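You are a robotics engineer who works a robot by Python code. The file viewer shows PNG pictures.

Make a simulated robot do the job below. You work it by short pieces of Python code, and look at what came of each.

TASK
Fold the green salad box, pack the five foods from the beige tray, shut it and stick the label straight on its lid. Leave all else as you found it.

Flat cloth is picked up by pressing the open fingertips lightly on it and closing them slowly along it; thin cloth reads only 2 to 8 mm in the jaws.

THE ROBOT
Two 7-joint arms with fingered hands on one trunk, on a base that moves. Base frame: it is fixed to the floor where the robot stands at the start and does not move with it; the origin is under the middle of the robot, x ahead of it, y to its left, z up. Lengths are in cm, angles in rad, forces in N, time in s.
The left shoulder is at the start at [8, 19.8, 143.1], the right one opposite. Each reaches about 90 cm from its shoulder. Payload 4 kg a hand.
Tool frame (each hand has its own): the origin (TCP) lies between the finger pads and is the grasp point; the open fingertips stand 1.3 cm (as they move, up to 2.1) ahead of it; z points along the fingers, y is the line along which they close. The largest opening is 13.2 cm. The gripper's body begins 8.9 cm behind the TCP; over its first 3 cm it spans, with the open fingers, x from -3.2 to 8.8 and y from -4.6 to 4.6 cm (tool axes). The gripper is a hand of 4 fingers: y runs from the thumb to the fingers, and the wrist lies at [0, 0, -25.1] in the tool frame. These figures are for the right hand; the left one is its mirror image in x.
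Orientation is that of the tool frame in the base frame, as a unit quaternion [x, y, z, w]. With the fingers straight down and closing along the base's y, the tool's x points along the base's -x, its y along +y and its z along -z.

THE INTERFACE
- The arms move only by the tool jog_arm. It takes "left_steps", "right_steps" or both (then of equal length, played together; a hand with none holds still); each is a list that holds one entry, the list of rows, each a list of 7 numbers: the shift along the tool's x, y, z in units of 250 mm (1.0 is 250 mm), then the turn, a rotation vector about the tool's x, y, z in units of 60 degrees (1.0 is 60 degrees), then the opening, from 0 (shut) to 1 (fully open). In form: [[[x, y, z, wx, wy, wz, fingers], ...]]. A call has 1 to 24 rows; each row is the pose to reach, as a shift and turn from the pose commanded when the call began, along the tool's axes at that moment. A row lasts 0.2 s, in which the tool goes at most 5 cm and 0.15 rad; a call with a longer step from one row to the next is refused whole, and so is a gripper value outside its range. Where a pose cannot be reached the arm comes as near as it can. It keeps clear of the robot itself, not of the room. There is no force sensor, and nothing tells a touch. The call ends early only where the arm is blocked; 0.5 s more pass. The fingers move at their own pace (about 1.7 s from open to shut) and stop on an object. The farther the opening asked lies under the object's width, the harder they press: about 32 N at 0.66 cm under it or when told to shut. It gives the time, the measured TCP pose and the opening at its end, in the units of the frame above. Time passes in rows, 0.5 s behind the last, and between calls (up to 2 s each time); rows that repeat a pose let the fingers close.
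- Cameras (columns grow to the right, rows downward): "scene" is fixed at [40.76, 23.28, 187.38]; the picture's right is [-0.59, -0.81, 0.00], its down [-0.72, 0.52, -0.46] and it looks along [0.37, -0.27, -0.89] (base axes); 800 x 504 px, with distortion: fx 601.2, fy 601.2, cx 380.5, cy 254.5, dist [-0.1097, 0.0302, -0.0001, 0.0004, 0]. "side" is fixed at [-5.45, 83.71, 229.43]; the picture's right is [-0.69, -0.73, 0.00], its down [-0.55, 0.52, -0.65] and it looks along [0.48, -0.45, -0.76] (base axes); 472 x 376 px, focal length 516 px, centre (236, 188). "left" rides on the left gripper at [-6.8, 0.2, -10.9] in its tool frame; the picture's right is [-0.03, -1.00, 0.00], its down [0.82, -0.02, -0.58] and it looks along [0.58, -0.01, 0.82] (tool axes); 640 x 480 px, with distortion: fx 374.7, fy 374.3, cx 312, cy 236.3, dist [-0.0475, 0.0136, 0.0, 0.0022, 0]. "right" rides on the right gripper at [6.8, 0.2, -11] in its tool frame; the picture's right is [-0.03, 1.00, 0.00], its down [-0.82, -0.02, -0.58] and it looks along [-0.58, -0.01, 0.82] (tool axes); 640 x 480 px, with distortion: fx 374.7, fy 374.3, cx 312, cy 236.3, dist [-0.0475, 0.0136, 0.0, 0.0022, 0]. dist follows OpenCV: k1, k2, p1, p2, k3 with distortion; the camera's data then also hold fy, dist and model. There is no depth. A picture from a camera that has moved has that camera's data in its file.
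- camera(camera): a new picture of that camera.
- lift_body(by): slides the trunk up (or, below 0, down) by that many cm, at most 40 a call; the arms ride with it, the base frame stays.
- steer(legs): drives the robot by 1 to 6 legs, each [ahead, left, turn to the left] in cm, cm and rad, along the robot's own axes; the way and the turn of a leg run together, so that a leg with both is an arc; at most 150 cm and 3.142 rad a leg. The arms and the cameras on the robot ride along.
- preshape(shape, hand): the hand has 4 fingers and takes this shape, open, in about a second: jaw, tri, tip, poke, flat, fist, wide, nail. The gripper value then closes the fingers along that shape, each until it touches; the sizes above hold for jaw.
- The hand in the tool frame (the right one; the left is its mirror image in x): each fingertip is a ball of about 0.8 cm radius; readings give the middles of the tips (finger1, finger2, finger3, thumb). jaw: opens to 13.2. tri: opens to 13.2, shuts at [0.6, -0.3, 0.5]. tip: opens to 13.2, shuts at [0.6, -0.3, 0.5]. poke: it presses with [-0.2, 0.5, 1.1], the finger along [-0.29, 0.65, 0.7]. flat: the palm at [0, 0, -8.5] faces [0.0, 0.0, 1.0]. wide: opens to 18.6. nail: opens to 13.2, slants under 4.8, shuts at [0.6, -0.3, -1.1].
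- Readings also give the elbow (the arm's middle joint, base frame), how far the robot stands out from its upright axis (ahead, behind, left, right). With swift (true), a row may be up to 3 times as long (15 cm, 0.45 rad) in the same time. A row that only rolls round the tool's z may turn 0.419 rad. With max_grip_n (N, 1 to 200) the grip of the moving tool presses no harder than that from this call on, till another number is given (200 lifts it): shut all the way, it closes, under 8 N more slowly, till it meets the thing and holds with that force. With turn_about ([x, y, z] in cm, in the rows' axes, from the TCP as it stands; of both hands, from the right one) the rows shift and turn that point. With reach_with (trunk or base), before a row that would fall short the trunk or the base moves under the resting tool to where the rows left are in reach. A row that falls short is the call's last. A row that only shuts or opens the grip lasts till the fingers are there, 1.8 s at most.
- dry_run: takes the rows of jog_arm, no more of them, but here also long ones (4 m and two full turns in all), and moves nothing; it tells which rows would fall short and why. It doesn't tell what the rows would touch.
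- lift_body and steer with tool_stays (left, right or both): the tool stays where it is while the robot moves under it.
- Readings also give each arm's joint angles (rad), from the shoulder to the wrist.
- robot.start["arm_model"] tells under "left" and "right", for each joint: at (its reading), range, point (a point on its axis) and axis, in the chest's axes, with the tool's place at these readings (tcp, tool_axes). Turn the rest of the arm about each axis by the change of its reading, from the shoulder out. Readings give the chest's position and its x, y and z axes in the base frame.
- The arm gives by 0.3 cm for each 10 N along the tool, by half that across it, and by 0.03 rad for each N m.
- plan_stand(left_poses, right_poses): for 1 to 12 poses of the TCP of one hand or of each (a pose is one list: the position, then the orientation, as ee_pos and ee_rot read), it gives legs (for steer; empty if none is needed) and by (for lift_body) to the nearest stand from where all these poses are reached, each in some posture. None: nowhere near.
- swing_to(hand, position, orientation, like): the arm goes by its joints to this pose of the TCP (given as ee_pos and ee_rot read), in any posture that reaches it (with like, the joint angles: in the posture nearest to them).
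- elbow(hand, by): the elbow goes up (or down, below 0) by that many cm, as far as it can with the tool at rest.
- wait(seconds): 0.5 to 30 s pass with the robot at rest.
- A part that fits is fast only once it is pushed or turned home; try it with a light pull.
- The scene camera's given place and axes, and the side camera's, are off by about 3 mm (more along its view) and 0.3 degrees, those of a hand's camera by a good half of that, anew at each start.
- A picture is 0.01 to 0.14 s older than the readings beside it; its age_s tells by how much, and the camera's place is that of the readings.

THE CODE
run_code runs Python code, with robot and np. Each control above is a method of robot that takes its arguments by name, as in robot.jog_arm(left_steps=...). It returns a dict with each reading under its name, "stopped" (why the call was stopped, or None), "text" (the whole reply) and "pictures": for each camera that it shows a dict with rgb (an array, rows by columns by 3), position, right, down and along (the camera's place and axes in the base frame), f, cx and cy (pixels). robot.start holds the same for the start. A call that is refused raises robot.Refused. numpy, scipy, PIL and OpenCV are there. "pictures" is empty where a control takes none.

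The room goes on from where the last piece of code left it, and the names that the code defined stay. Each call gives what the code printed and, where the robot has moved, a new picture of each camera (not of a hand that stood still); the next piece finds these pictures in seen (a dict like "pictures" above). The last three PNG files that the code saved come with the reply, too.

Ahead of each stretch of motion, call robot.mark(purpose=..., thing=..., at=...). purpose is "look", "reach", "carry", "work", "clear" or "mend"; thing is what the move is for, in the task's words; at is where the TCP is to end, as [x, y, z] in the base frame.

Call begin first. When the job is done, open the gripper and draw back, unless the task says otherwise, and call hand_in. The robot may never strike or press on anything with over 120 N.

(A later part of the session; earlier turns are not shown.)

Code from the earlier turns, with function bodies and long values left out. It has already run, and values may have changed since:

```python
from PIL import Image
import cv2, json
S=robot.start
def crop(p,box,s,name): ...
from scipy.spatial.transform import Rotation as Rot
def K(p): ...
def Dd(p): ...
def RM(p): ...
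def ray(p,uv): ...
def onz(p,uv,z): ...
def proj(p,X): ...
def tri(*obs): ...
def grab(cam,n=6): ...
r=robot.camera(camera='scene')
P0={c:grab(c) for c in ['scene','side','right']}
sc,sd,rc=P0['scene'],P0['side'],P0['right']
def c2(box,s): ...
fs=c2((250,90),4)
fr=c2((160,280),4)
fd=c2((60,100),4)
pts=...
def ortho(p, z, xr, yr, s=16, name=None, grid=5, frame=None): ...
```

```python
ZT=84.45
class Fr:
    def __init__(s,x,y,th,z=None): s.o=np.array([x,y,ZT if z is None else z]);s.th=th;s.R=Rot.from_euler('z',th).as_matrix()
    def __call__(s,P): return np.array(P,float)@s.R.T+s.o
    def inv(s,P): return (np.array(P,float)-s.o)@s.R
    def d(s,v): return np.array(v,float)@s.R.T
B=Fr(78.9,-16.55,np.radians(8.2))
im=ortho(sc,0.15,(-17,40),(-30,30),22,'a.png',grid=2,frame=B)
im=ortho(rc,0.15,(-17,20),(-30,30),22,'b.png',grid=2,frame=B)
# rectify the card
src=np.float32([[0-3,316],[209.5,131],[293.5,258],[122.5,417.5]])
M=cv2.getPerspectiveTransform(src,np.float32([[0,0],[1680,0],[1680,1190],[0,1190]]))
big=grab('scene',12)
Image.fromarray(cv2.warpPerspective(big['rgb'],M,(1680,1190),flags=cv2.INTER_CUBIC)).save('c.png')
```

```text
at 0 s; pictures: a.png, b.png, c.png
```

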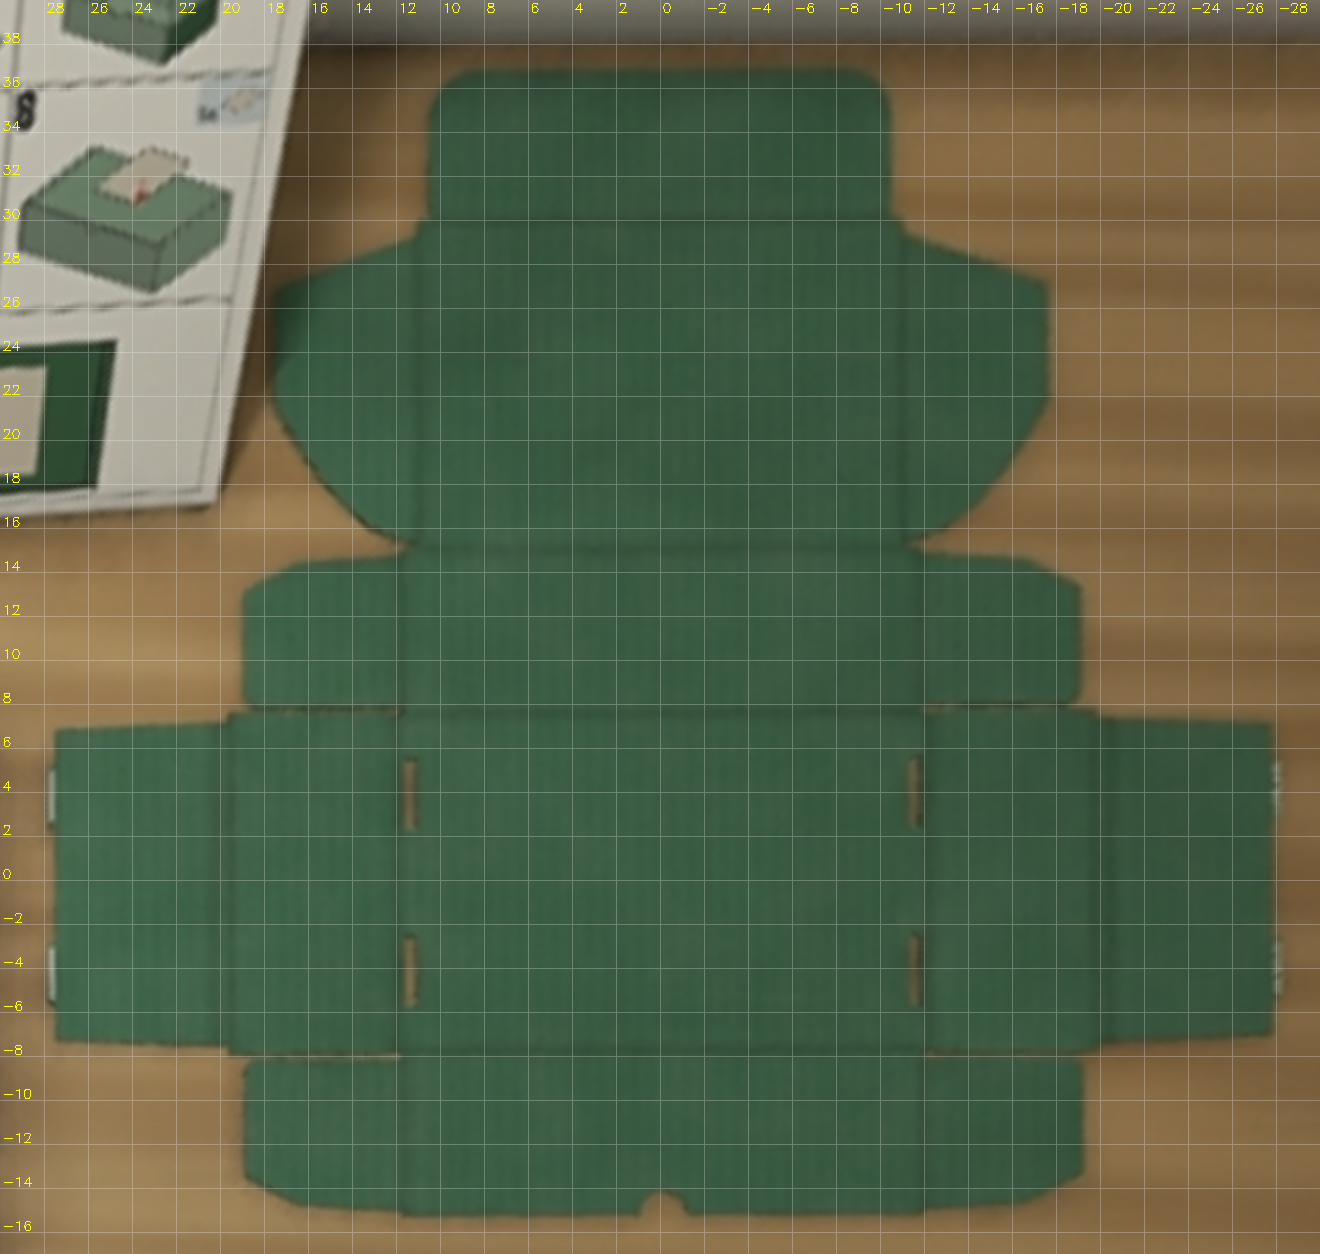

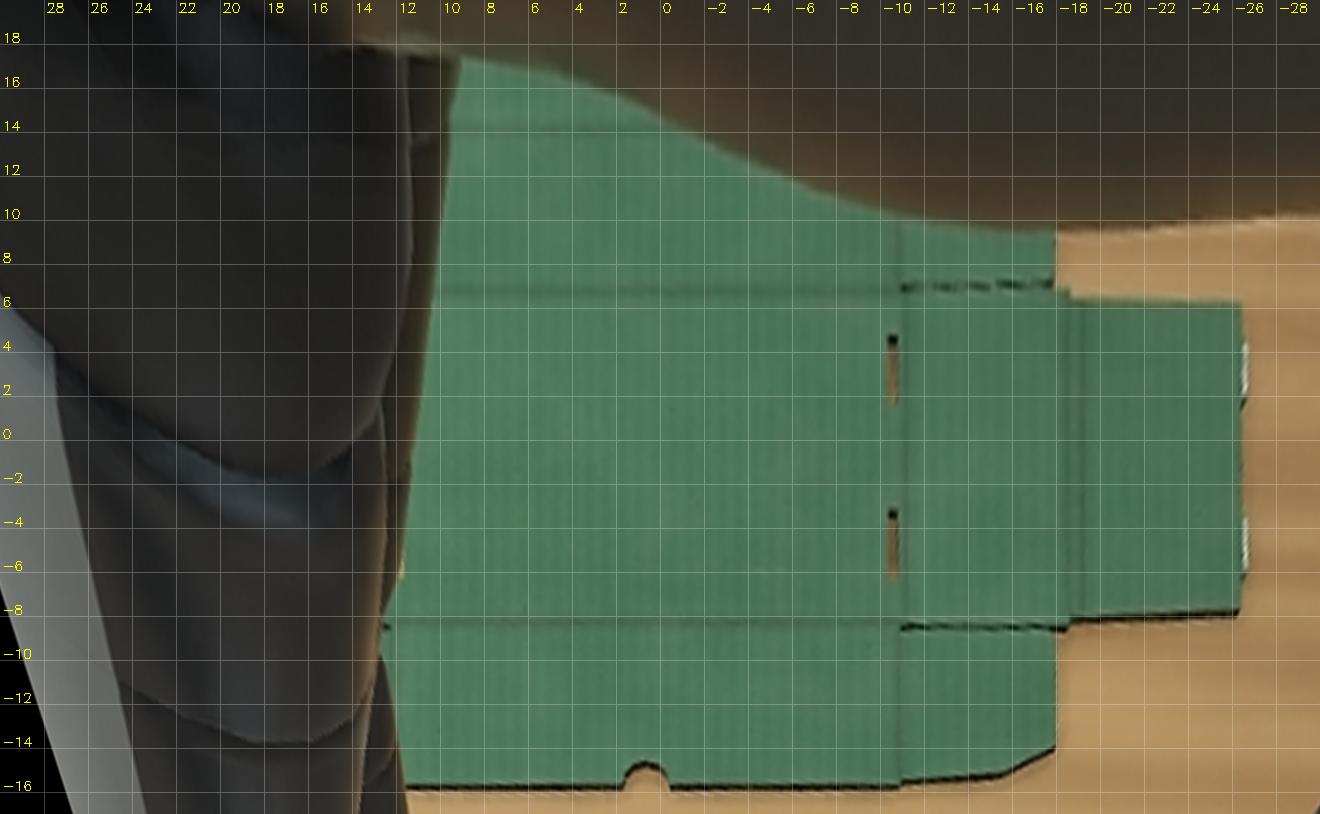

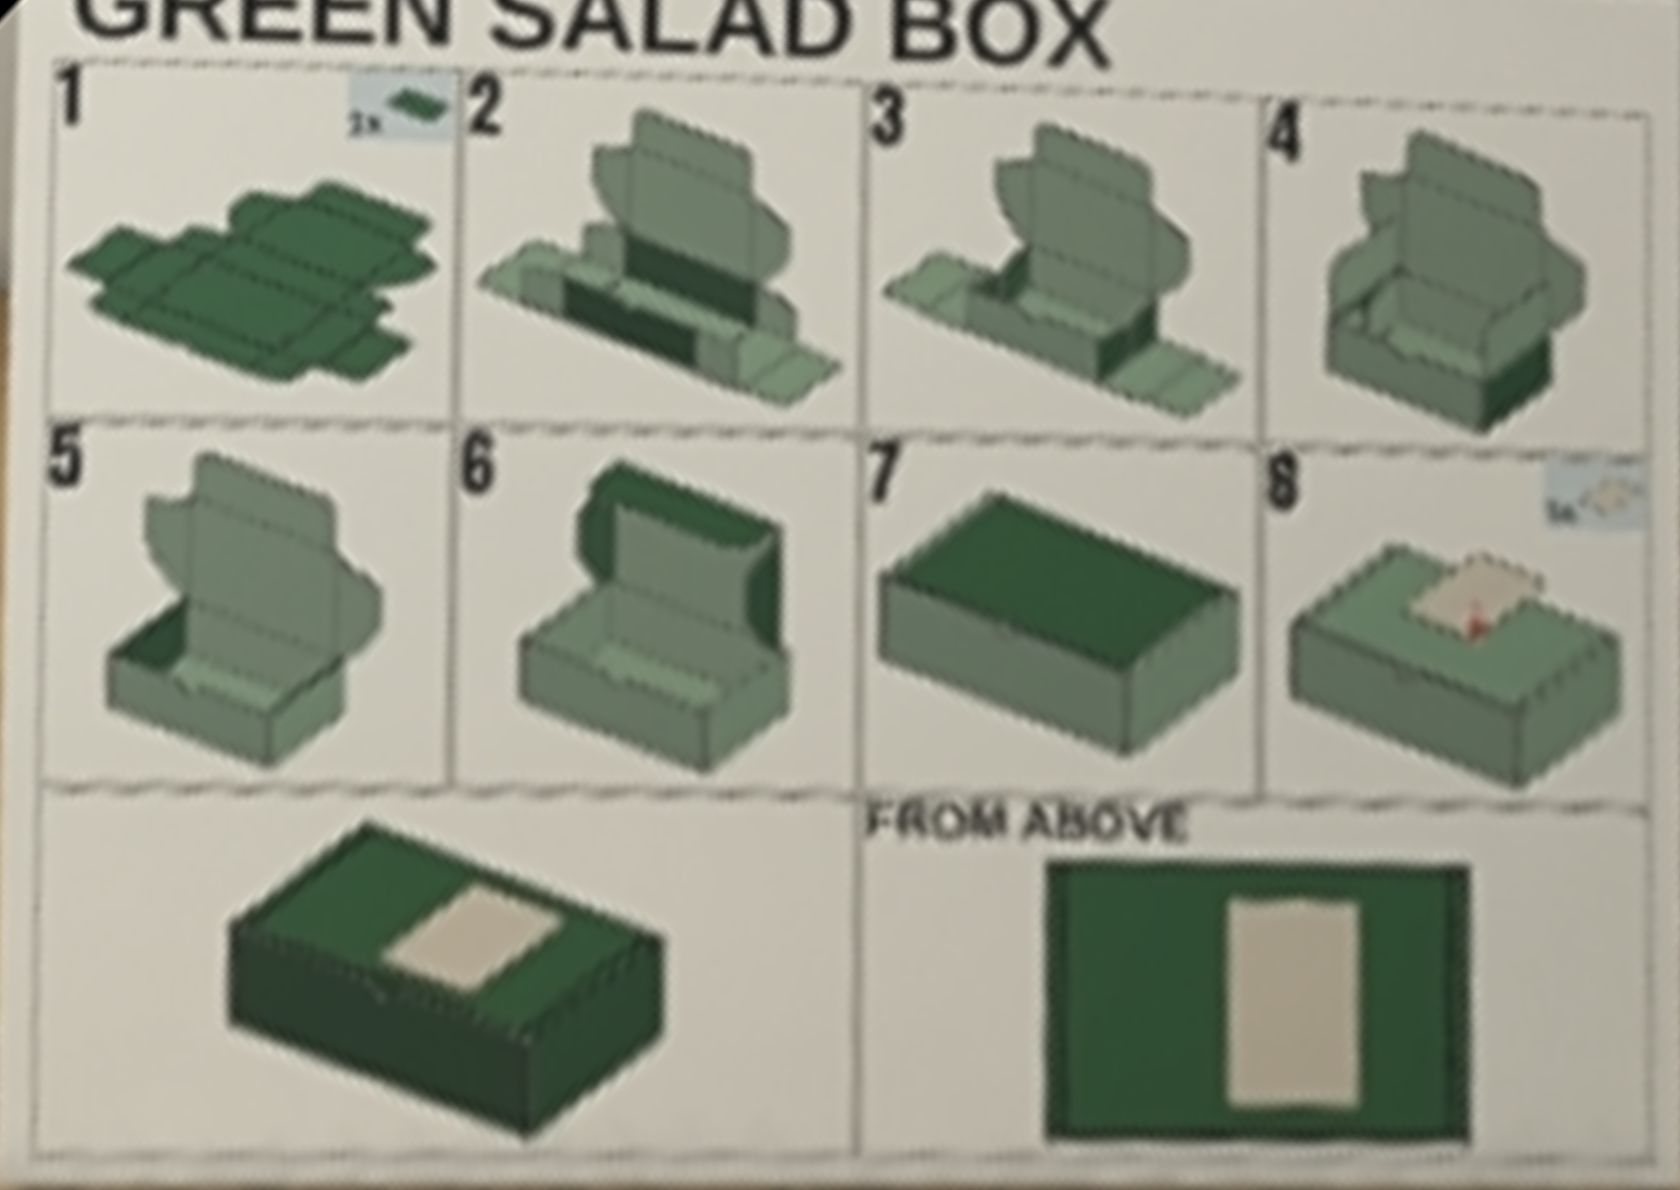

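```python
lc=grab('left',2)
for z in (0,15,25):
    print(z,[np.round(onz(lc,uv,z),1) for uv in [(355,75),(355,88),(262,140),(452,140)]])
print('table edge',[np.round(B.inv(onz(sc,uv,ZT)),1) for uv in [(649,211),(426,49),(390,500),(520,345)]])
print('rc edge',[np.round(B.inv(onz(rc,uv,ZT)),1) for uv in [(150,283),(300,262),(480,240)]])
print('rc floor',[np.round(B.inv(onz(rc,uv,0)),1) for uv in [(222,100),(595,36),(185,0),(210,100)]])
# card corners
for a,b in [((209.5,131),fd(424,84)),((293.5,258),fd(577,357)),((122.5,417.5),fd(264,677))]:
    X,e=tri((sc,np.array(a)),(sd,b));print('card',np.round(B.inv(X),1),e)
crop(S['pictures']['right'],(0,120,200,400),4,'a.png')
crop(sc,(600,270,760,420),6,'b.png')
AM=S['arm_model']
def rodr(a,t):
    a=np.array(a,float);a/=np.linalg.norm(a);Kx=np.array([[0,-a[2],a[1]],[a[2],0,-a[0]],[-a[1],a[0],0]]);return np.eye(3)+np.sin(t)*Kx+(1-np.cos(t))*Kx@Kx
def fk(h,q):
    m=AM[h];R=np.eye(3);t=np.zeros(3);pts=[]
    for i in range(7):
        p=np.array(m['point'][i]);pts.append(R@p+t)
        Ri=rodr(m['axis'][i],q[i]-m['at'][i]);t=R@(p-Ri@p)+t;R=R@Ri
    return R@np.array(m['tcp'])+t,R@np.array(m['tool_axes']).T,np.array(pts)
print(fk('right',S['right_joint angles']))
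```

```text
0 [array([21.5, -0.9,  0. ]), array([18. , -1.2,  0. ]), array([ 2.2, 25.5,  0. ]), array([  3.8, -31.9,   0. ])]
15 [array([24.6,  0.8, 15. ]), array([21.6,  0.6, 15. ]), array([ 7.9, 23.6, 15. ]), array([  9.3, -25.9,  15. ])]
25 [array([26.6,  2. , 25. ]), array([24. ,  1.7, 25. ]), array([11.8, 22.3, 25. ]), array([ 13. , -21.9,  25. ])]
table edge [array([-25.1, -38.6,   0. ]), array([ 37.9, -38.4,  -0. ]), array([-27. ,  37.8,   0. ]), array([-24.6,   2.6,   0. ])]
rc edge [array([-26.3, -24.3,   0. ]), array([-26.5,  -8.3,   0. ]), array([-26.2,   9.2,   0. ])]
rc floor [array([-24. , -34.6, -84.4]), array([-23.9,  71. , -84.4]), array([-50.4, -36.6, -84.4]), array([-24.6, -38.2, -84.4])]
card [33.2 21.  25.2] [array([-1. , -1.2]), array([0.5, 0.6])]
card [17.8 20.3 -0.5] [array([-1.7, -1.1]), array([0.9, 0.5])]
card [15.4 62.3 -1. ] [array([-2.4, -1.7]), array([1.3, 0.8])]
(array([ 37.03602222, -26.86067175, -40.49499438]), array([[-9.99997924e-01, -9.44070930e-04,  2.28732537e-03],
       [-9.47966929e-04,  9.99997910e-01, -1.82479745e-03],
       [-2.28557827e-03, -1.82709902e-03, -9.99996719e-01]]), array([[ 7.84000000e+00, -1.97100000e+01,  1.00300000e+01],
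       [ 7.85000196e+00, -1.97200000e+01,  3.00000020e-02],
       [-2.33618042e+00, -1.72315178e+01, -1.30954922e+01],
       [ 8.90051137e+00, -1.99698208e+01, -2.57999424e+01],
       [ 1.89502408e+01, -2.24167734e+01, -2.46510468e+01],
       [ 3.69737125e+01, -2.68098293e+01, -1.53550892e+01],
       [ 3.69899299e+01, -2.68312027e+01, -2.23550521e+01]]))
at 0 s; pictures: a.png, b.png
```

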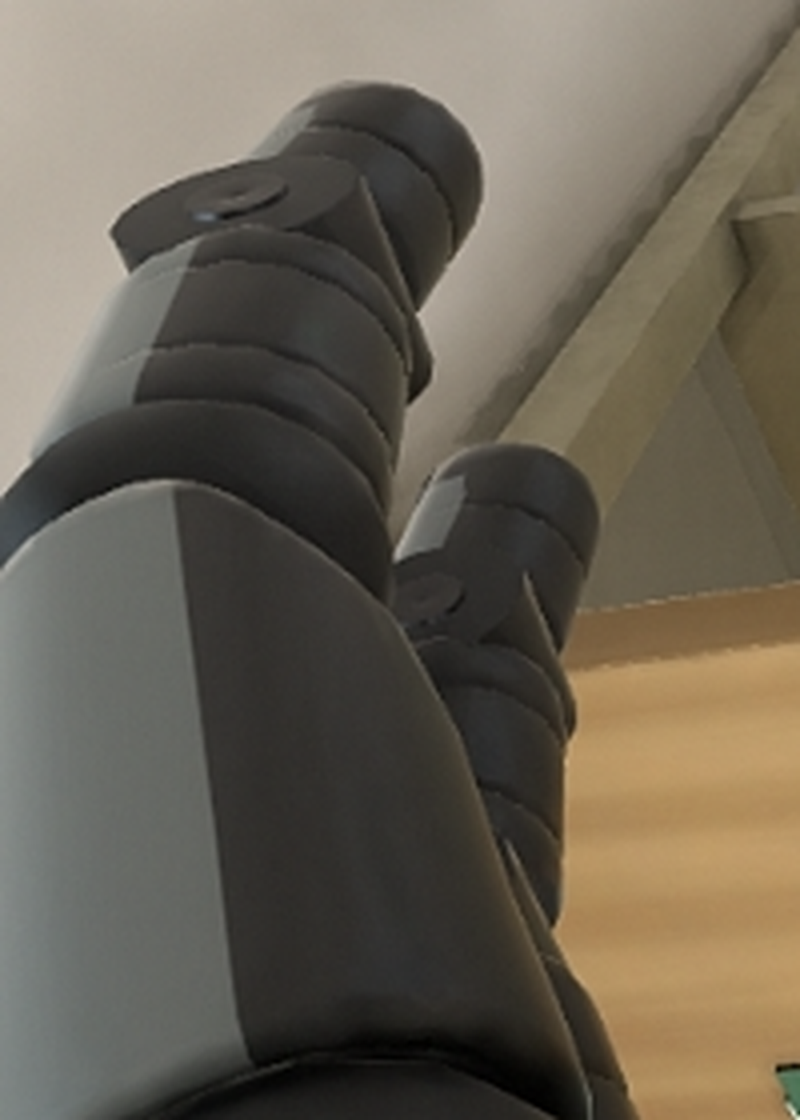

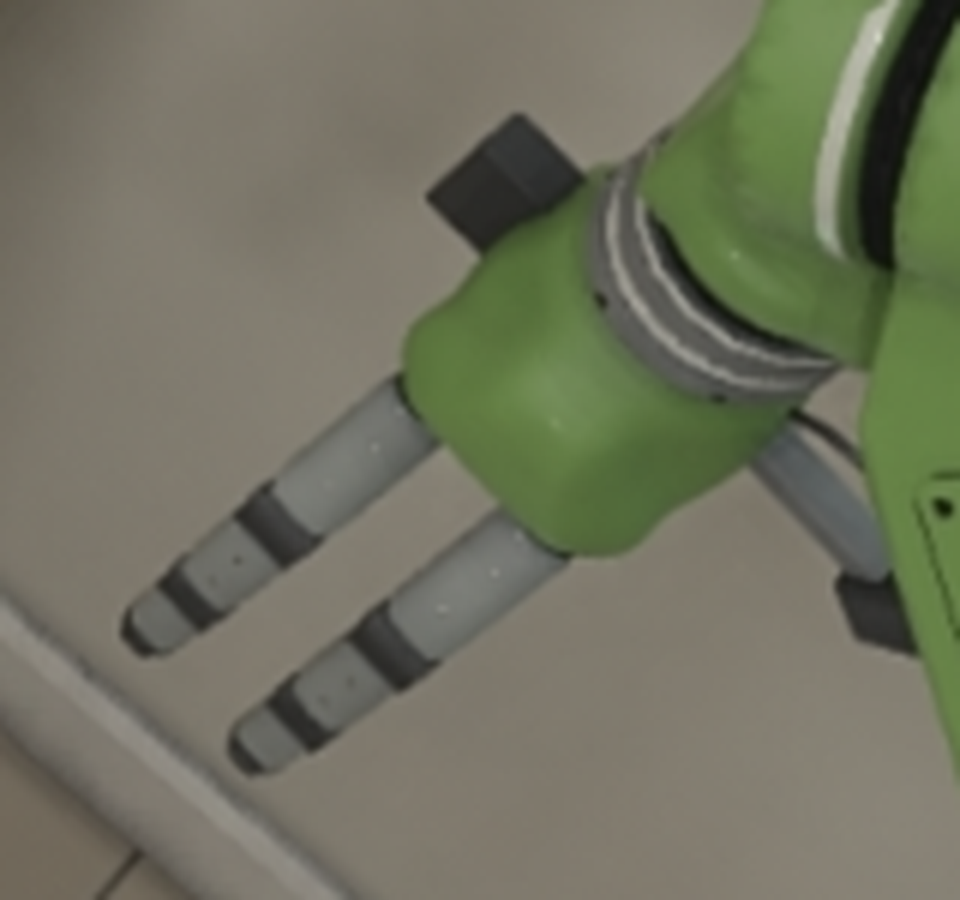

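```python
from scipy.optimize import least_squares
def ik(h,p,R,q0=None,tries=3,rng=np.random.default_rng(0)):
    m=AM[h];lo,hi=np.array(m['range']).T;best=None
    for t in range(tries):
        s=np.array(q0 if (q0 is not None and t==0) else (m['at'] if t==0 else rng.uniform(lo,hi)));s=np.clip(s,lo+.031,hi-.031)
        def f(q):
            a,b,_=fk(h,q);return np.r_[a-p,20*Rot.from_matrix(R.T@b).as_rotvec(),0.02*(q-s)]
        r=least_squares(f,s,bounds=(lo+.03,hi-.03),max_nfev=60)
        e=np.linalg.norm(r.fun[:6])
        if best is None or e<best[0]: best=(e,r.x)
        if e<.05:break
    return best
def ori(z,y):
    z=np.array(z,float);z/=np.linalg.norm(z);y=np.array(y,float);y-=z*(y@z);y/=np.linalg.norm(y)
    return np.stack([np.cross(y,z),y,z],1)
import time;t0=time.time()
for dz in (0,-8,-16):
  for tilt in (0,25):
    row=[]
    for u in (-20,-12,0,8,16,22):
        t=np.radians(tilt);R=ori([np.sin(t),0,-np.cos(t)],[0,1,0])
        row.append([round(ik('right',np.array([u+53.5,-12-3,ZT+w-143-dz]),R,tries=2)[0],1) for w in (1,15,28)])
    print(dz,tilt,row)
print(time.time()-t0)
```

```text
0 0 [[np.float64(0.0), np.float64(0.0), np.float64(2.2)], [np.float64(0.0), np.float64(0.0), np.float64(2.1)], [np.float64(0.0), np.float64(0.0), np.float64(0.0)], [np.float64(0.0), np.float64(0.0), np.float64(0.0)], [np.float64(3.5), np.float64(0.0), np.float64(0.0)], [np.float64(7.3), np.float64(3.6), np.float64(2.1)]]
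0 25 [[np.float64(0.0), np.float64(0.0), np.float64(0.0)], [np.float64(0.0), np.float64(0.0), np.float64(0.0)], [np.float64(0.0), np.float64(0.0), np.float64(0.0)], [np.float64(0.0), np.float64(0.0), np.float64(0.0)], [np.float64(0.0), np.float64(0.0), np.float64(0.0)], [np.float64(2.0), np.float64(0.0), np.float64(0.0)]]
-8 0 [[np.float64(0.0), np.float64(0.0), np.float64(6.7)], [np.float64(0.0), np.float64(0.0), np.float64(6.6)], [np.float64(0.0), np.float64(0.0), np.float64(1.5)], [np.float64(0.0), np.float64(0.0), np.float64(0.0)], [np.float64(1.2), np.float64(0.0), np.float64(0.0)], [np.float64(4.9), np.float64(2.5), np.float64(2.0)]]
-8 25 [[np.float64(0.0), np.float64(0.0), np.float64(0.1)], [np.float64(0.0), np.float64(0.0), np.float64(0.0)], [np.float64(0.0), np.float64(0.0), np.float64(0.0)], [np.float64(0.0), np.float64(0.0), np.float64(0.0)], [np.float64(0.0), np.float64(0.0), np.float64(0.0)], [np.float64(0.0), np.float64(0.0), np.float64(0.0)]]
-16 0 [[np.float64(0.0), np.float64(3.9), np.float64(11.0)], [np.float64(0.0), np.float64(3.8), np.float64(10.9)], [np.float64(0.0), np.float64(0.0), np.float64(4.5)], [np.float64(0.0), np.float64(0.0), np.float64(0.8)], [np.float64(0.0), np.float64(0.0), np.float64(0.0)], [np.float64(3.2), np.float64(2.0), np.float64(2.4)]]
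-16 25 [[np.float64(0.0), np.float64(0.0), np.float64(4.0)], [np.float64(0.0), np.float64(0.0), np.float64(3.6)], [np.float64(0.0), np.float64(0.0), np.float64(0.7)], [np.float64(0.0), np.float64(0.0), np.float64(0.0)], [np.float64(0.0), np.float64(0.0), np.float64(0.0)], [np.float64(0.0), np.float64(0.0), np.float64(0.0)]]
26.470868825912476
at 0 s; pictures: none, as the robot has not moved
```

```python
st=dict(S)
def leg_to(x,y,th):
    x0,y0,t0=st['robot x, y, heading'];dt=th-t0
    d=np.array([x-x0,y-y0]);a=t0+dt/2;s=1 if abs(dt)<1e-6 else (dt/2)/np.sin(dt/2)
    return [float(s*(np.cos(a)*d[0]+np.sin(a)*d[1])),float(s*(-np.sin(a)*d[0]+np.cos(a)*d[1])),float(dt)]
tg=B([-54,2,0]);lg=leg_to(tg[0],tg[1],B.th);print(tg,lg)
robot.mark(purpose='reach',thing='green salad box',at=[float(v) for v in B([-17,-24,17.9])])
st=robot.steer(legs=[lg]);print(st['text'])
```

```text
[ 25.16682566 -22.27240996  84.45      ] [23.506312343664316, -23.890029894620014, 0.140116998663535]
clock: 2.8
left_ee_pos: [59.72, -5.65, 97.77]
left_ee_rot: [-0.07, 0.998, 0.001, -0.001]
left_gripper_width: 13.22
left_shape: jaw
left_fingertips: [[-1.81, 7.36, 0.51], [1.74, 7.39, 0.52], [1.74, -7.42, 0.45], [-1.89, -7.34, 0.5]]
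left_joint angles: [-0.279, -0.599, 1.009, 1.534, 2.131, 2.534, -2.302]
left_elbow: [29.69, -1.36, 114.89]
right_ee_pos: [65.16, -43.58, 102.31]
right_ee_rot: [-0.07, 0.998, 0.001, -0.002]
right_gripper_width: 13.19
right_shape: jaw
right_fingertips: [[1.73, 7.39, 0.52], [-1.77, 7.44, 0.48], [-1.84, -7.41, 0.49], [1.75, -7.48, 0.48]]
right_joint angles: [0.239, -0.675, 1.203, 1.504, 1.937, 2.761, 0.127]
right_elbow: [36.01, -40.64, 117.38]
trunk travel left (down, up): [-84.0, 0.0]
robot x, y, heading: [24.45, -22.2, 0.141]
stands out: [46.8, 27.5, 28.9, 35.3]
chest position: [24.82, -22.22, 143.05]
chest axes: [[0.9903, 0.1392, -0.0021], [-0.1392, 0.9903, 0.0011], [0.0022, -0.0008, 1.0]]
at 3 s; pictures: scene, right, left, side
```

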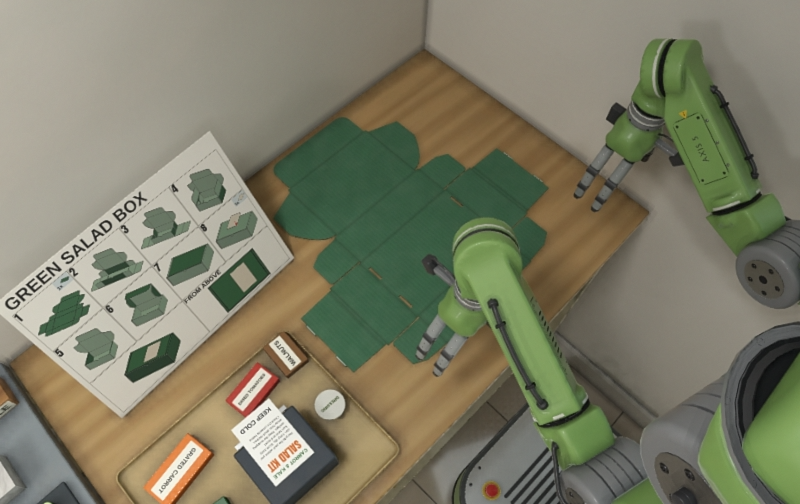

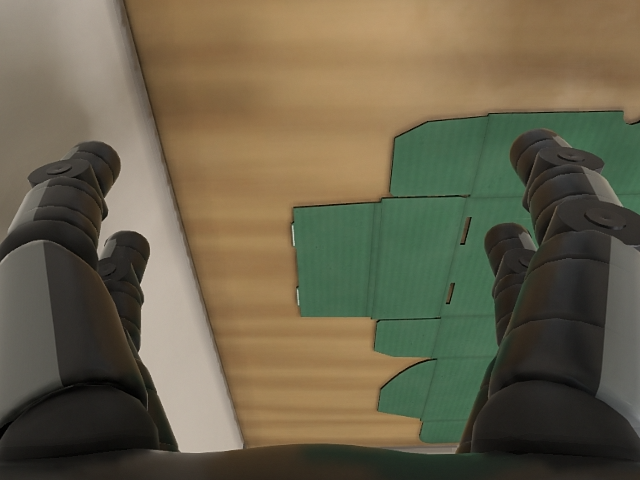

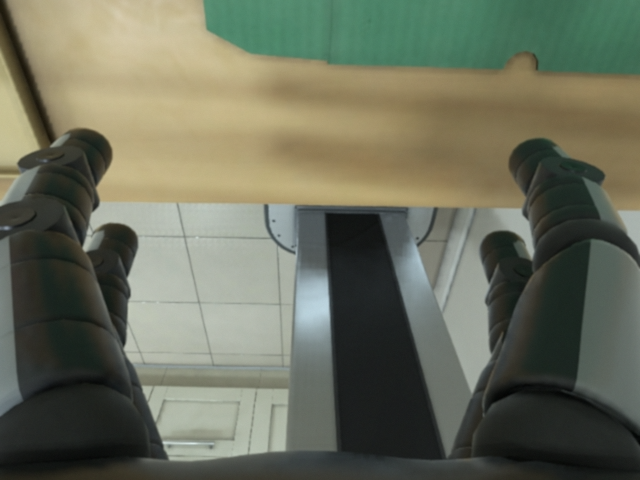

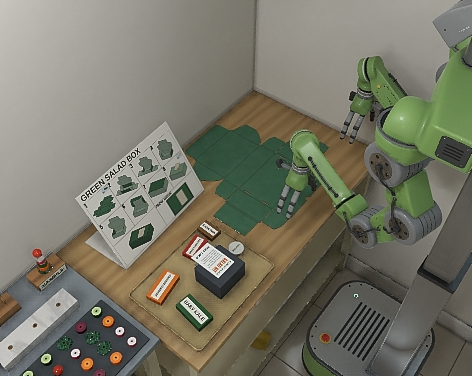

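```python
P1={c:grab(c) for c in ['scene','side','right','left']}
a=ortho(P1['right'],0.15,(-18,18),(-30,6),30,'a.png',grid=2,frame=B)
b=ortho(P1['left'],0.15,(-28,-8),(-8,30),30,'b.png',grid=2,frame=B)
crop(P1['right'],(280,100,500,340),5,'c.png')
```

```text
at 3 s; pictures: a.png, b.png, c.png
```

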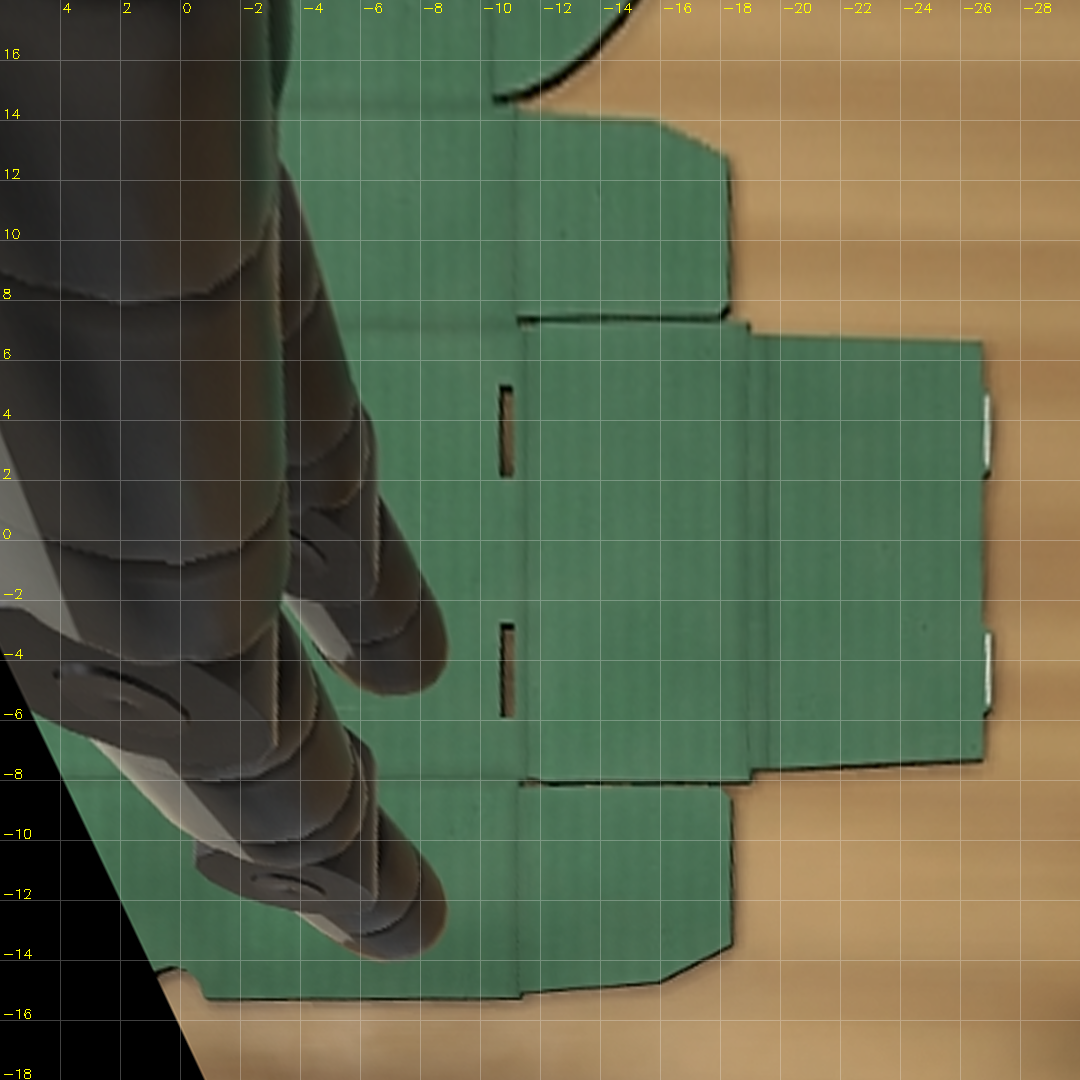

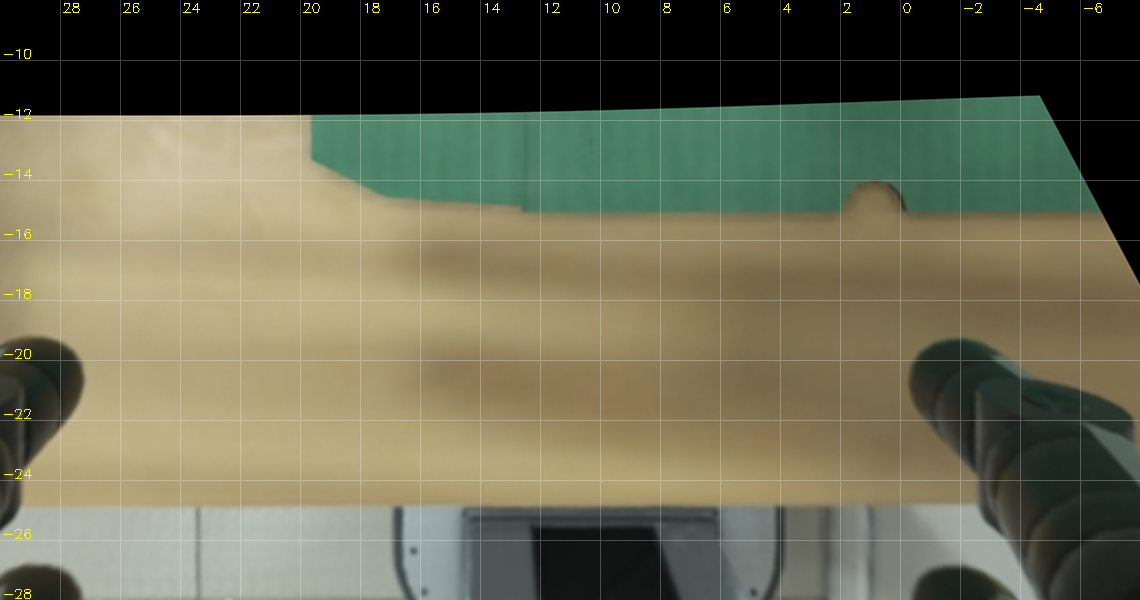

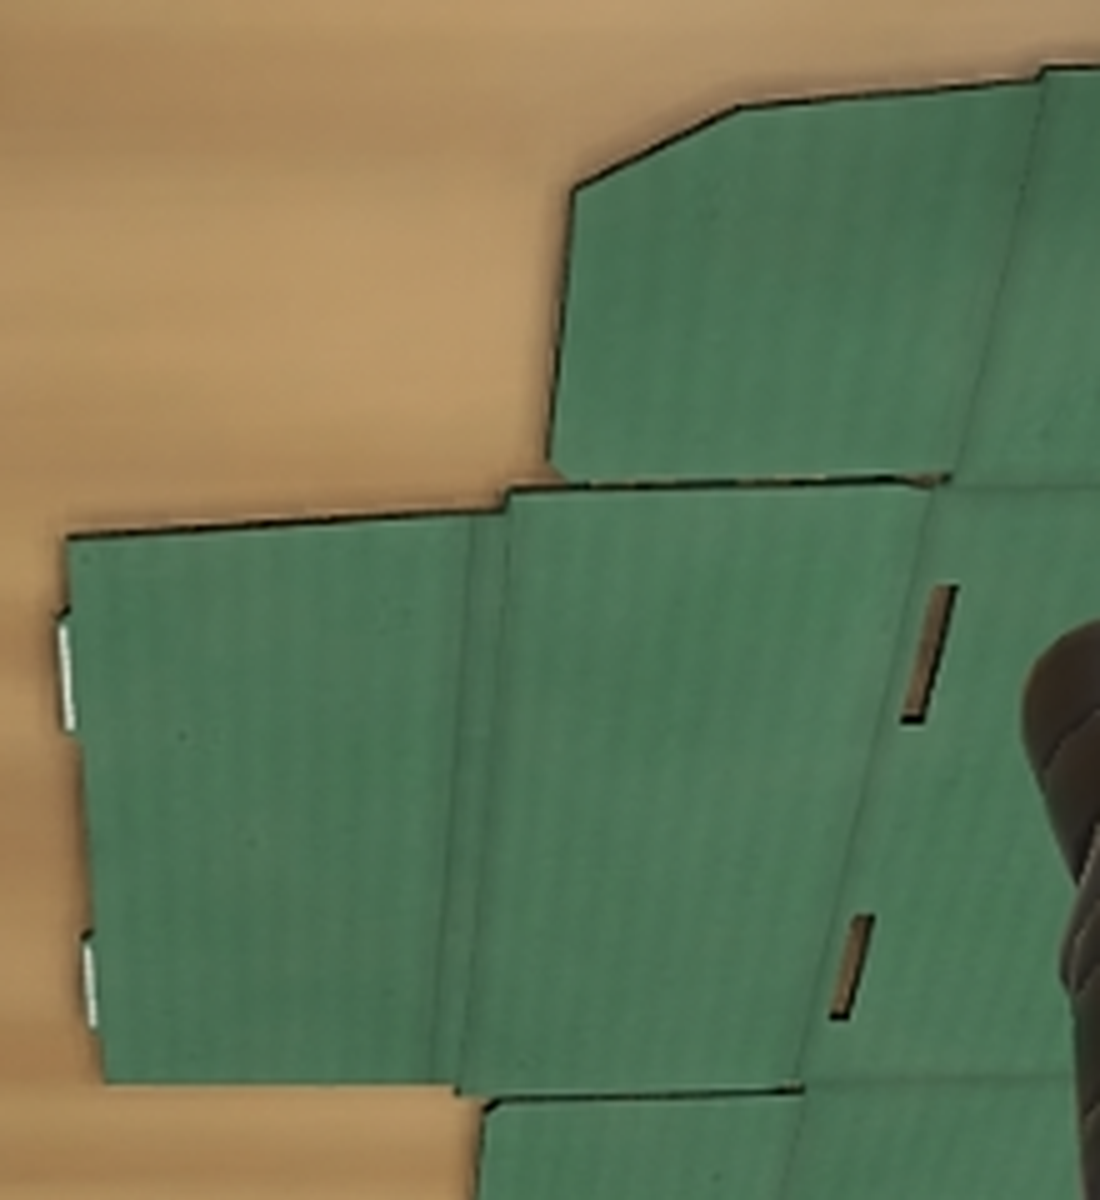

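```python
def px(p,u,v): return proj(p,B([u,v,0.15]))[0]
OB=[]
def add(cam,p,d):
    for k,(u,v) in d.items(): OB.append((cam,p,k,px(p,u,v)))
add('scene',sc,dict(sRB=(4.05,-11.64),sRF=(-4.09,-11.64),sLB=(3.91,11.36),sLF=(-4.09,11.32),iRB=(7.14,-27.8),iRF=(-7.05,-27.86),eR=(-13.36,-19.23),wR=(-15.23,-11.95),wL=(-15.27,11.73),eL=(-13.6,18.86),nL=(-15.23,.86),nR=(-15.23,-1.23),iLB=(6.8,27.48),iLF=(-7.3,27.48)))
add('right',P1['right'],dict(sRB=(3.63,-10.87),sRF=(-4.33,-10.9),iRB=(6.57,-26.73),iRF=(-7.27,-26.73),eR=(-13.43,-18.37),wR=(-15.23,-11.4),nR=(-15.25,-.9)))
add('left',P1['left'],dict(eL=(-13.3,19.63),wL=(-15.07,12.6),nL=(-15.07,1.9),nR=(-15.07,-.2)))
add('right',rc,dict(sRB=(3.23,-10.6),sRF=(-4.82,-10.6),iRB=(6.23,-26.45),iRF=(-7.73,-26.36),eR=(-13.9,-18),wR=(-15.68,-10.95),nL=(-15.68,1.64),nR=(-15.68,-.45)))
for k,c in dict(sRF=(961,265),sRB=(891,229),iRF=(1076,187),iRB=(958,128),sLB=(749,368),sLF=(822,411),iLB=(614,467),iLF=(738,543)).items(): OB.append(('side',sd,k,fd(*c)))
def model(g):
    su,sv,iu,iv,eu,ev,wu,wv,nv=g
    return dict(sRB=(su,-sv),sRF=(-su,-sv),sLB=(su,sv),sLF=(-su,sv),iRB=(iu,-iv),iRF=(-iu,-iv),iLB=(iu,iv),iLF=(-iu,iv),eR=(eu,-ev),eL=(eu,ev),wR=(wu,-wv),wL=(wu,wv),nL=(wu,nv),nR=(wu,-nv))
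def corr(p,c):
    q=dict(p);M=RM(p);q['position']=np.array(p['position'])+M.T@c[:3];M2=Rot.from_rotvec(c[3:]).as_matrix()@M
    q['right'],q['down'],q['along']=M2;return q
CN=['scene','side','left','right']
SG={'scene':[.3,.3,.5]+[.005]*3,'side':[.3,.3,.5]+[.005]*3,'left':[.12,.12,.15]+[.0025]*3,'right':[.12,.12,.15]+[.0025]*3}
def res(x):
    F=Fr(x[0],x[1],x[2],x[3]);m=model(x[4:13]);r=[]
    for cam,p,k,uv in OB:
        i=CN.index(cam);r+=list((proj(corr(p,x[13+6*i:19+6*i]),F([*m[k],0]))[0]-uv)/.5)
    for i,c in enumerate(CN): r+=list(x[13+6*i:19+6*i]/SG[c])
    return np.array(r)
x0=np.r_[78.9,-16.2,B.th,84.2,4,11.5,7.05,27.7,-13.4,19,-15.2,11.8,1.05,np.zeros(24)]
r=least_squares(res,x0);x=r.x;cov=np.linalg.inv(r.jac.T@r.jac)
np.set_printoptions(suppress=True,precision=3,linewidth=160)
print(x[:13],np.sqrt(np.diag(cov))[:4],np.degrees(x[2]),np.std(r.fun));print(x[13:].reshape(4,6))
CC={c:x[13+6*i:19+6*i].copy() for i,c in enumerate(CN)}
```

```text
[ 78.766 -15.792   0.145  84.213   4.048  11.389   7.041  27.505 -13.326  18.948 -15.123  11.829   1.068] [0.096 0.093 0.002 0.115] 8.324197115751964 0.4965650224463114
[[-0.157  0.083  0.297  0.005  0.004 -0.003]
 [ 0.045  0.009  0.201  0.003 -0.001 -0.004]
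 [ 0.016 -0.043  0.157  0.    -0.     0.001]
 [ 0.     0.076 -0.181 -0.001 -0.001  0.   ]]
at 3 s; pictures: none, as the robot has not moved
```

```python
from scipy.spatial.transform import Slerp
from scipy.interpolate import PchipInterpolator
ZT=84.05; B=Fr(78.77,-15.79,np.radians(8.32),ZT)
CMD={}
def meas(h): return np.array(st[h+'_ee_pos'],float),Rot.from_quat(st[h+'_ee_rot']).as_matrix()
def sync(h,g=None):
    p,R=meas(h);CMD[h]=[p,R,CMD[h][2] if (h in CMD and g is None) else (13.2 if g is None else g)]
sync('left');sync('right')
def O(z,y,F=None): return (F or B).R@ori(z,y)
def lean(du=0,dv=0):
    # tool z for a wrist that leans by du (deg, toward +u) and dv (deg, toward +v)
    z=-np.array([np.tan(np.radians(du)),np.tan(np.radians(dv)),1.]);return z/np.linalg.norm(z)
def sample(h,wps,n=None,ease=True):
    # wps: (pos,R,grip[,speed cm/row]); returns per-row absolute poses
    P=[CMD[h][0]];Rs=[CMD[h][1]];G=[CMD[h][2]];T=[0]
    for w in wps:
        p=P[-1] if w[0] is None else np.array(w[0],float);R=Rs[-1] if w[1] is None else w[1];g=G[-1] if w[2] is None else w[2]
        sp=w[3] if len(w)>3 else 3.5
        dt=max(np.linalg.norm(p-P[-1])/sp,Rot.from_matrix(Rs[-1].T@R).magnitude()/.135,abs(g-G[-1])/1.6,1e-3) if sp>0 else -sp
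        P.append(p);Rs.append(R);G.append(g);T.append(T[-1]+dt)
    T=np.array(T);N=max(int(np.ceil(T[-1]-1e-6)),1)
    if n: N=max(n,N)
    ts=np.arange(1,N+1)/N*T[-1];ts[-1]=T[-1]
    P=np.array(P);pp=np.stack([np.interp(ts,T,P[:,i]) for i in range(3)],1)
    rr=Slerp(T,Rot.from_matrix(np.array(Rs)))(ts).as_matrix();gg=np.interp(ts,T,G)
    return [(pp[i],rr[i],gg[i]) for i in range(N)]
def torows(h,seq):
    p0,R0,_=CMD[h];rows=[];prev=np.zeros(3)
    for p,R,g in seq:
        w=Rot.from_matrix(R0.T@R).as_rotvec();a=np.linalg.norm(w)
        if a>1e-6:
            w2=w*(1-2*np.pi/a)
            if np.linalg.norm(w2-prev)<np.linalg.norm(w-prev): w=w2
        prev=w
        rows.append([float(v) for v in np.r_[R0.T@(p-p0)/25,w/(np.pi/3),np.clip(g/GMAX[h],0,1)]])
    return rows
GMAX={'left':13.2,'right':13.2}
def report():
    for h in('left','right'):
        p,R=meas(h);tips=np.array(st[h+'_fingertips'])@R.T+p
        print(h,'tcp',B.inv(p).round(2),'err',(B.R.T@(p-CMD[h][0])).round(2),'rot',np.degrees(B.R.T@Rot.from_matrix(R@CMD[h][1].T).as_rotvec()).round(1),'w',st[h+'_gripper_width'],'q',np.round(st[h+'_joint angles'],2))
        print('   tips',B.inv(tips).round(2).tolist())
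    print('clock',st['clock'],'stopped',st['stopped'],'trunk',st['trunk travel left (down, up)'])
def plan(L=None,Rr=None,stretch=True):
    W={h:w for h,w in(('left',L),('right',Rr)) if w}
    Q={h:sample(h,w) for h,w in W.items()};n=max(len(q) for q in Q.values())
    if stretch: Q={h:sample(h,w,n) for h,w in W.items()}
    else: Q={h:q+[q[-1]]*(n-len(q)) for h,q in Q.items()}
    return Q,n
def dry(L=None,Rr=None,stretch=True):
    Q,n=plan(L,Rr,stretch);idx=list(range(n)) if n<=24 else sorted(set(np.linspace(0,n-1,24).round().astype(int)))
    r=robot.dry_run(**{h+'_steps':[torows(h,[q[i] for i in idx])] for h,q in Q.items()});print(n,'rows:',r['text']);return r
def go(L=None,Rr=None,stretch=True,rep=True,**kw):
    global st
    Q,n=plan(L,Rr,stretch);k=int(np.ceil(n/24));cuts=np.linspace(0,n,k+1).round().astype(int)
    for a,b in zip(cuts[:-1],cuts[1:]):
        st=robot.jog_arm(**{h+'_steps':[torows(h,q[a:b])] for h,q in Q.items()},**kw)
        for h,q in Q.items(): CMD[h]=list(q[b-1])
        if st['stopped']:
            print('STOPPED',st['text']);break
    if rep: report()
    return not st['stopped']
def mark(purpose,thing,at): robot.mark(purpose=purpose,thing=thing,at=[float(v) for v in at])
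def G(cam,n=3): return corr(grab(cam,n),CC[cam])
def shape(h,s):
    global st
    st=robot.preshape(shape=s,hand=h);GMAX[h]=18.6 if s=='wide' else 13.2;CMD[h][2]=GMAX[h]
    print(st[h+'_gripper_width'],st[h+'_fingertips'])
RL=O([0,0,-1],[-1,0,0]); RN=O(lean(-20,0),[-1,0,0])
Lw=[(B([-3,9,9]),Rot.from_matrix(RL).as_matrix(),4.0),(B([3,7,3.0]),RL,4.0)]
Lw=[(B([3,7,3.2]),RL,4.0)]
Rw=[(B([-15,-5.5,4.5]),RN,4.4)]
dry(Lw,Rw)
mark('reach','front wall of the green salad box',Rw[-1][0])
shape('right','nail')
go(Lw,Rw)
print(st['right_fingertips'])
```

```text
12 rows: every row is in reach
left fingertips at the last pose, as now bent (base frame): [[73.0, -7.7, 86.8], [73.5, -11.3, 86.9], [88.2, -9.1, 86.9], [87.6, -5.6, 86.9]]
right fingertips at the last pose, as now bent (base frame): [[58.1, -26.1, 85.7], [57.6, -22.6, 85.7], [71.4, -20.5, 90.8], [71.9, -24.1, 90.8]]
13.19 [[1.73, 7.39, 0.52], [-1.77, 7.44, 0.48], [-1.84, -7.41, 0.49], [1.75, -7.48, 0.48]]
left tcp [2.84 6.88 3.29] err [-0.16 -0.12  0.09] rot [-0.2  0.1  0.1] w 3.31 q [-0.28  0.48  0.17  0.9   2.55  1.88 -0.31]
   tips [[1.26, 8.7, 3.06], [1.25, 5.07, 3.17], [4.42, 5.07, 3.07], [5.0, 8.71, 2.96]]
right tcp [-15.11  -5.42   4.38] err [-0.11  0.08 -0.12] rot [-0.  -0.4  0.1] w 4.76 q [-0.52 -0.56  0.6   1.65  2.47  1.65  0.02]
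   tips [[-18.39, -7.2, 4.32], [-18.42, -3.59, 4.38], [-12.68, -3.57, 6.51], [-12.51, -7.26, 6.57]]
clock 6.6 stopped None trunk [-84.0, 0.0]
[[1.78, 3.09, -1.09], [-1.83, 3.1, -1.15], [-1.85, -3.03, -1.15], [1.84, -3.2, -1.14]]
at 7 s; pictures: scene, right, left, side
```

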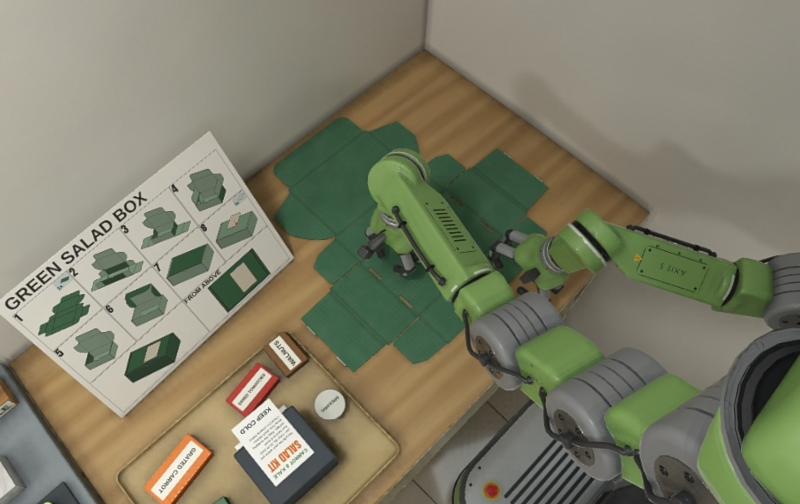

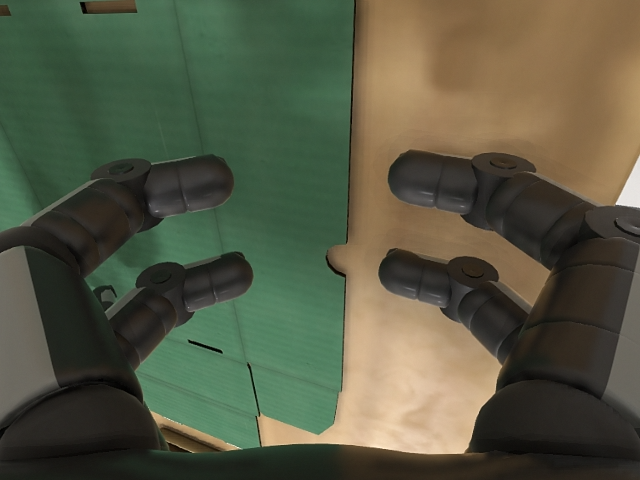

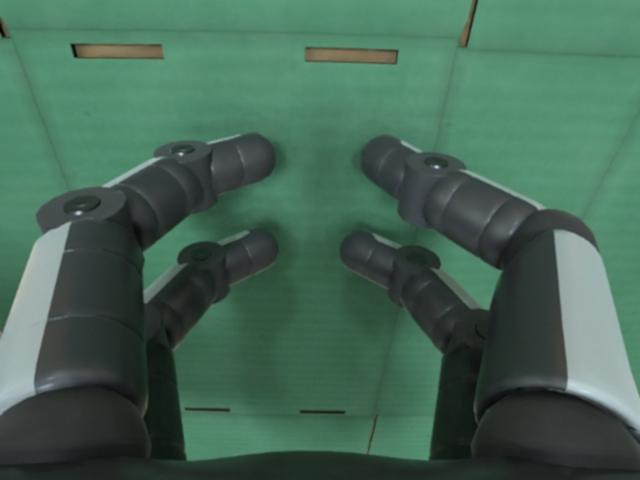

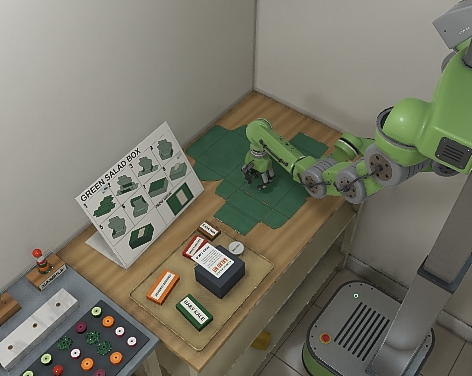

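```python
pr=G('right',6);pl=G('left',3)
r=robot.camera(camera='right');print(r.keys())
crop(pr,(360,130,560,330),6,'a.png')
crop(pr,(80,130,280,330),6,'b.png')
p,R=meas('right')
tips=np.array(st['right_fingertips'])@R.T+p
print(proj(pr,tips))
def onx(pic,uv,x,h='right'):
    p,R=meas(h);o=R.T@(pic['position']-p);d=R.T@ray(pic,uv);return o+d*(x-o[0])/d[0]
for n,uv in dict(dip=(503,160),pip=(615,222),dip2=(473,267),dipT=(122,167),dipT2=(160,274)).items(): print(n,onx(pr,uv,2.7 if '2' not in n else -0.9))
```

```text
dict_keys(['stopped', 'text', 'taken', 'pictures'])
[[417.106 180.49 ]
 [403.639 274.772]
 [228.278 278.786]
 [203.576 184.621]]
dip [ 2.7    5.093 -1.799]
pip [ 2.7    6.067 -4.866]
dip2 [-0.9    5.047 -1.913]
dipT [ 2.7   -5.192 -1.634]
dipT2 [-0.9   -4.961 -1.939]
at 7 s; pictures: a.png, b.png
```

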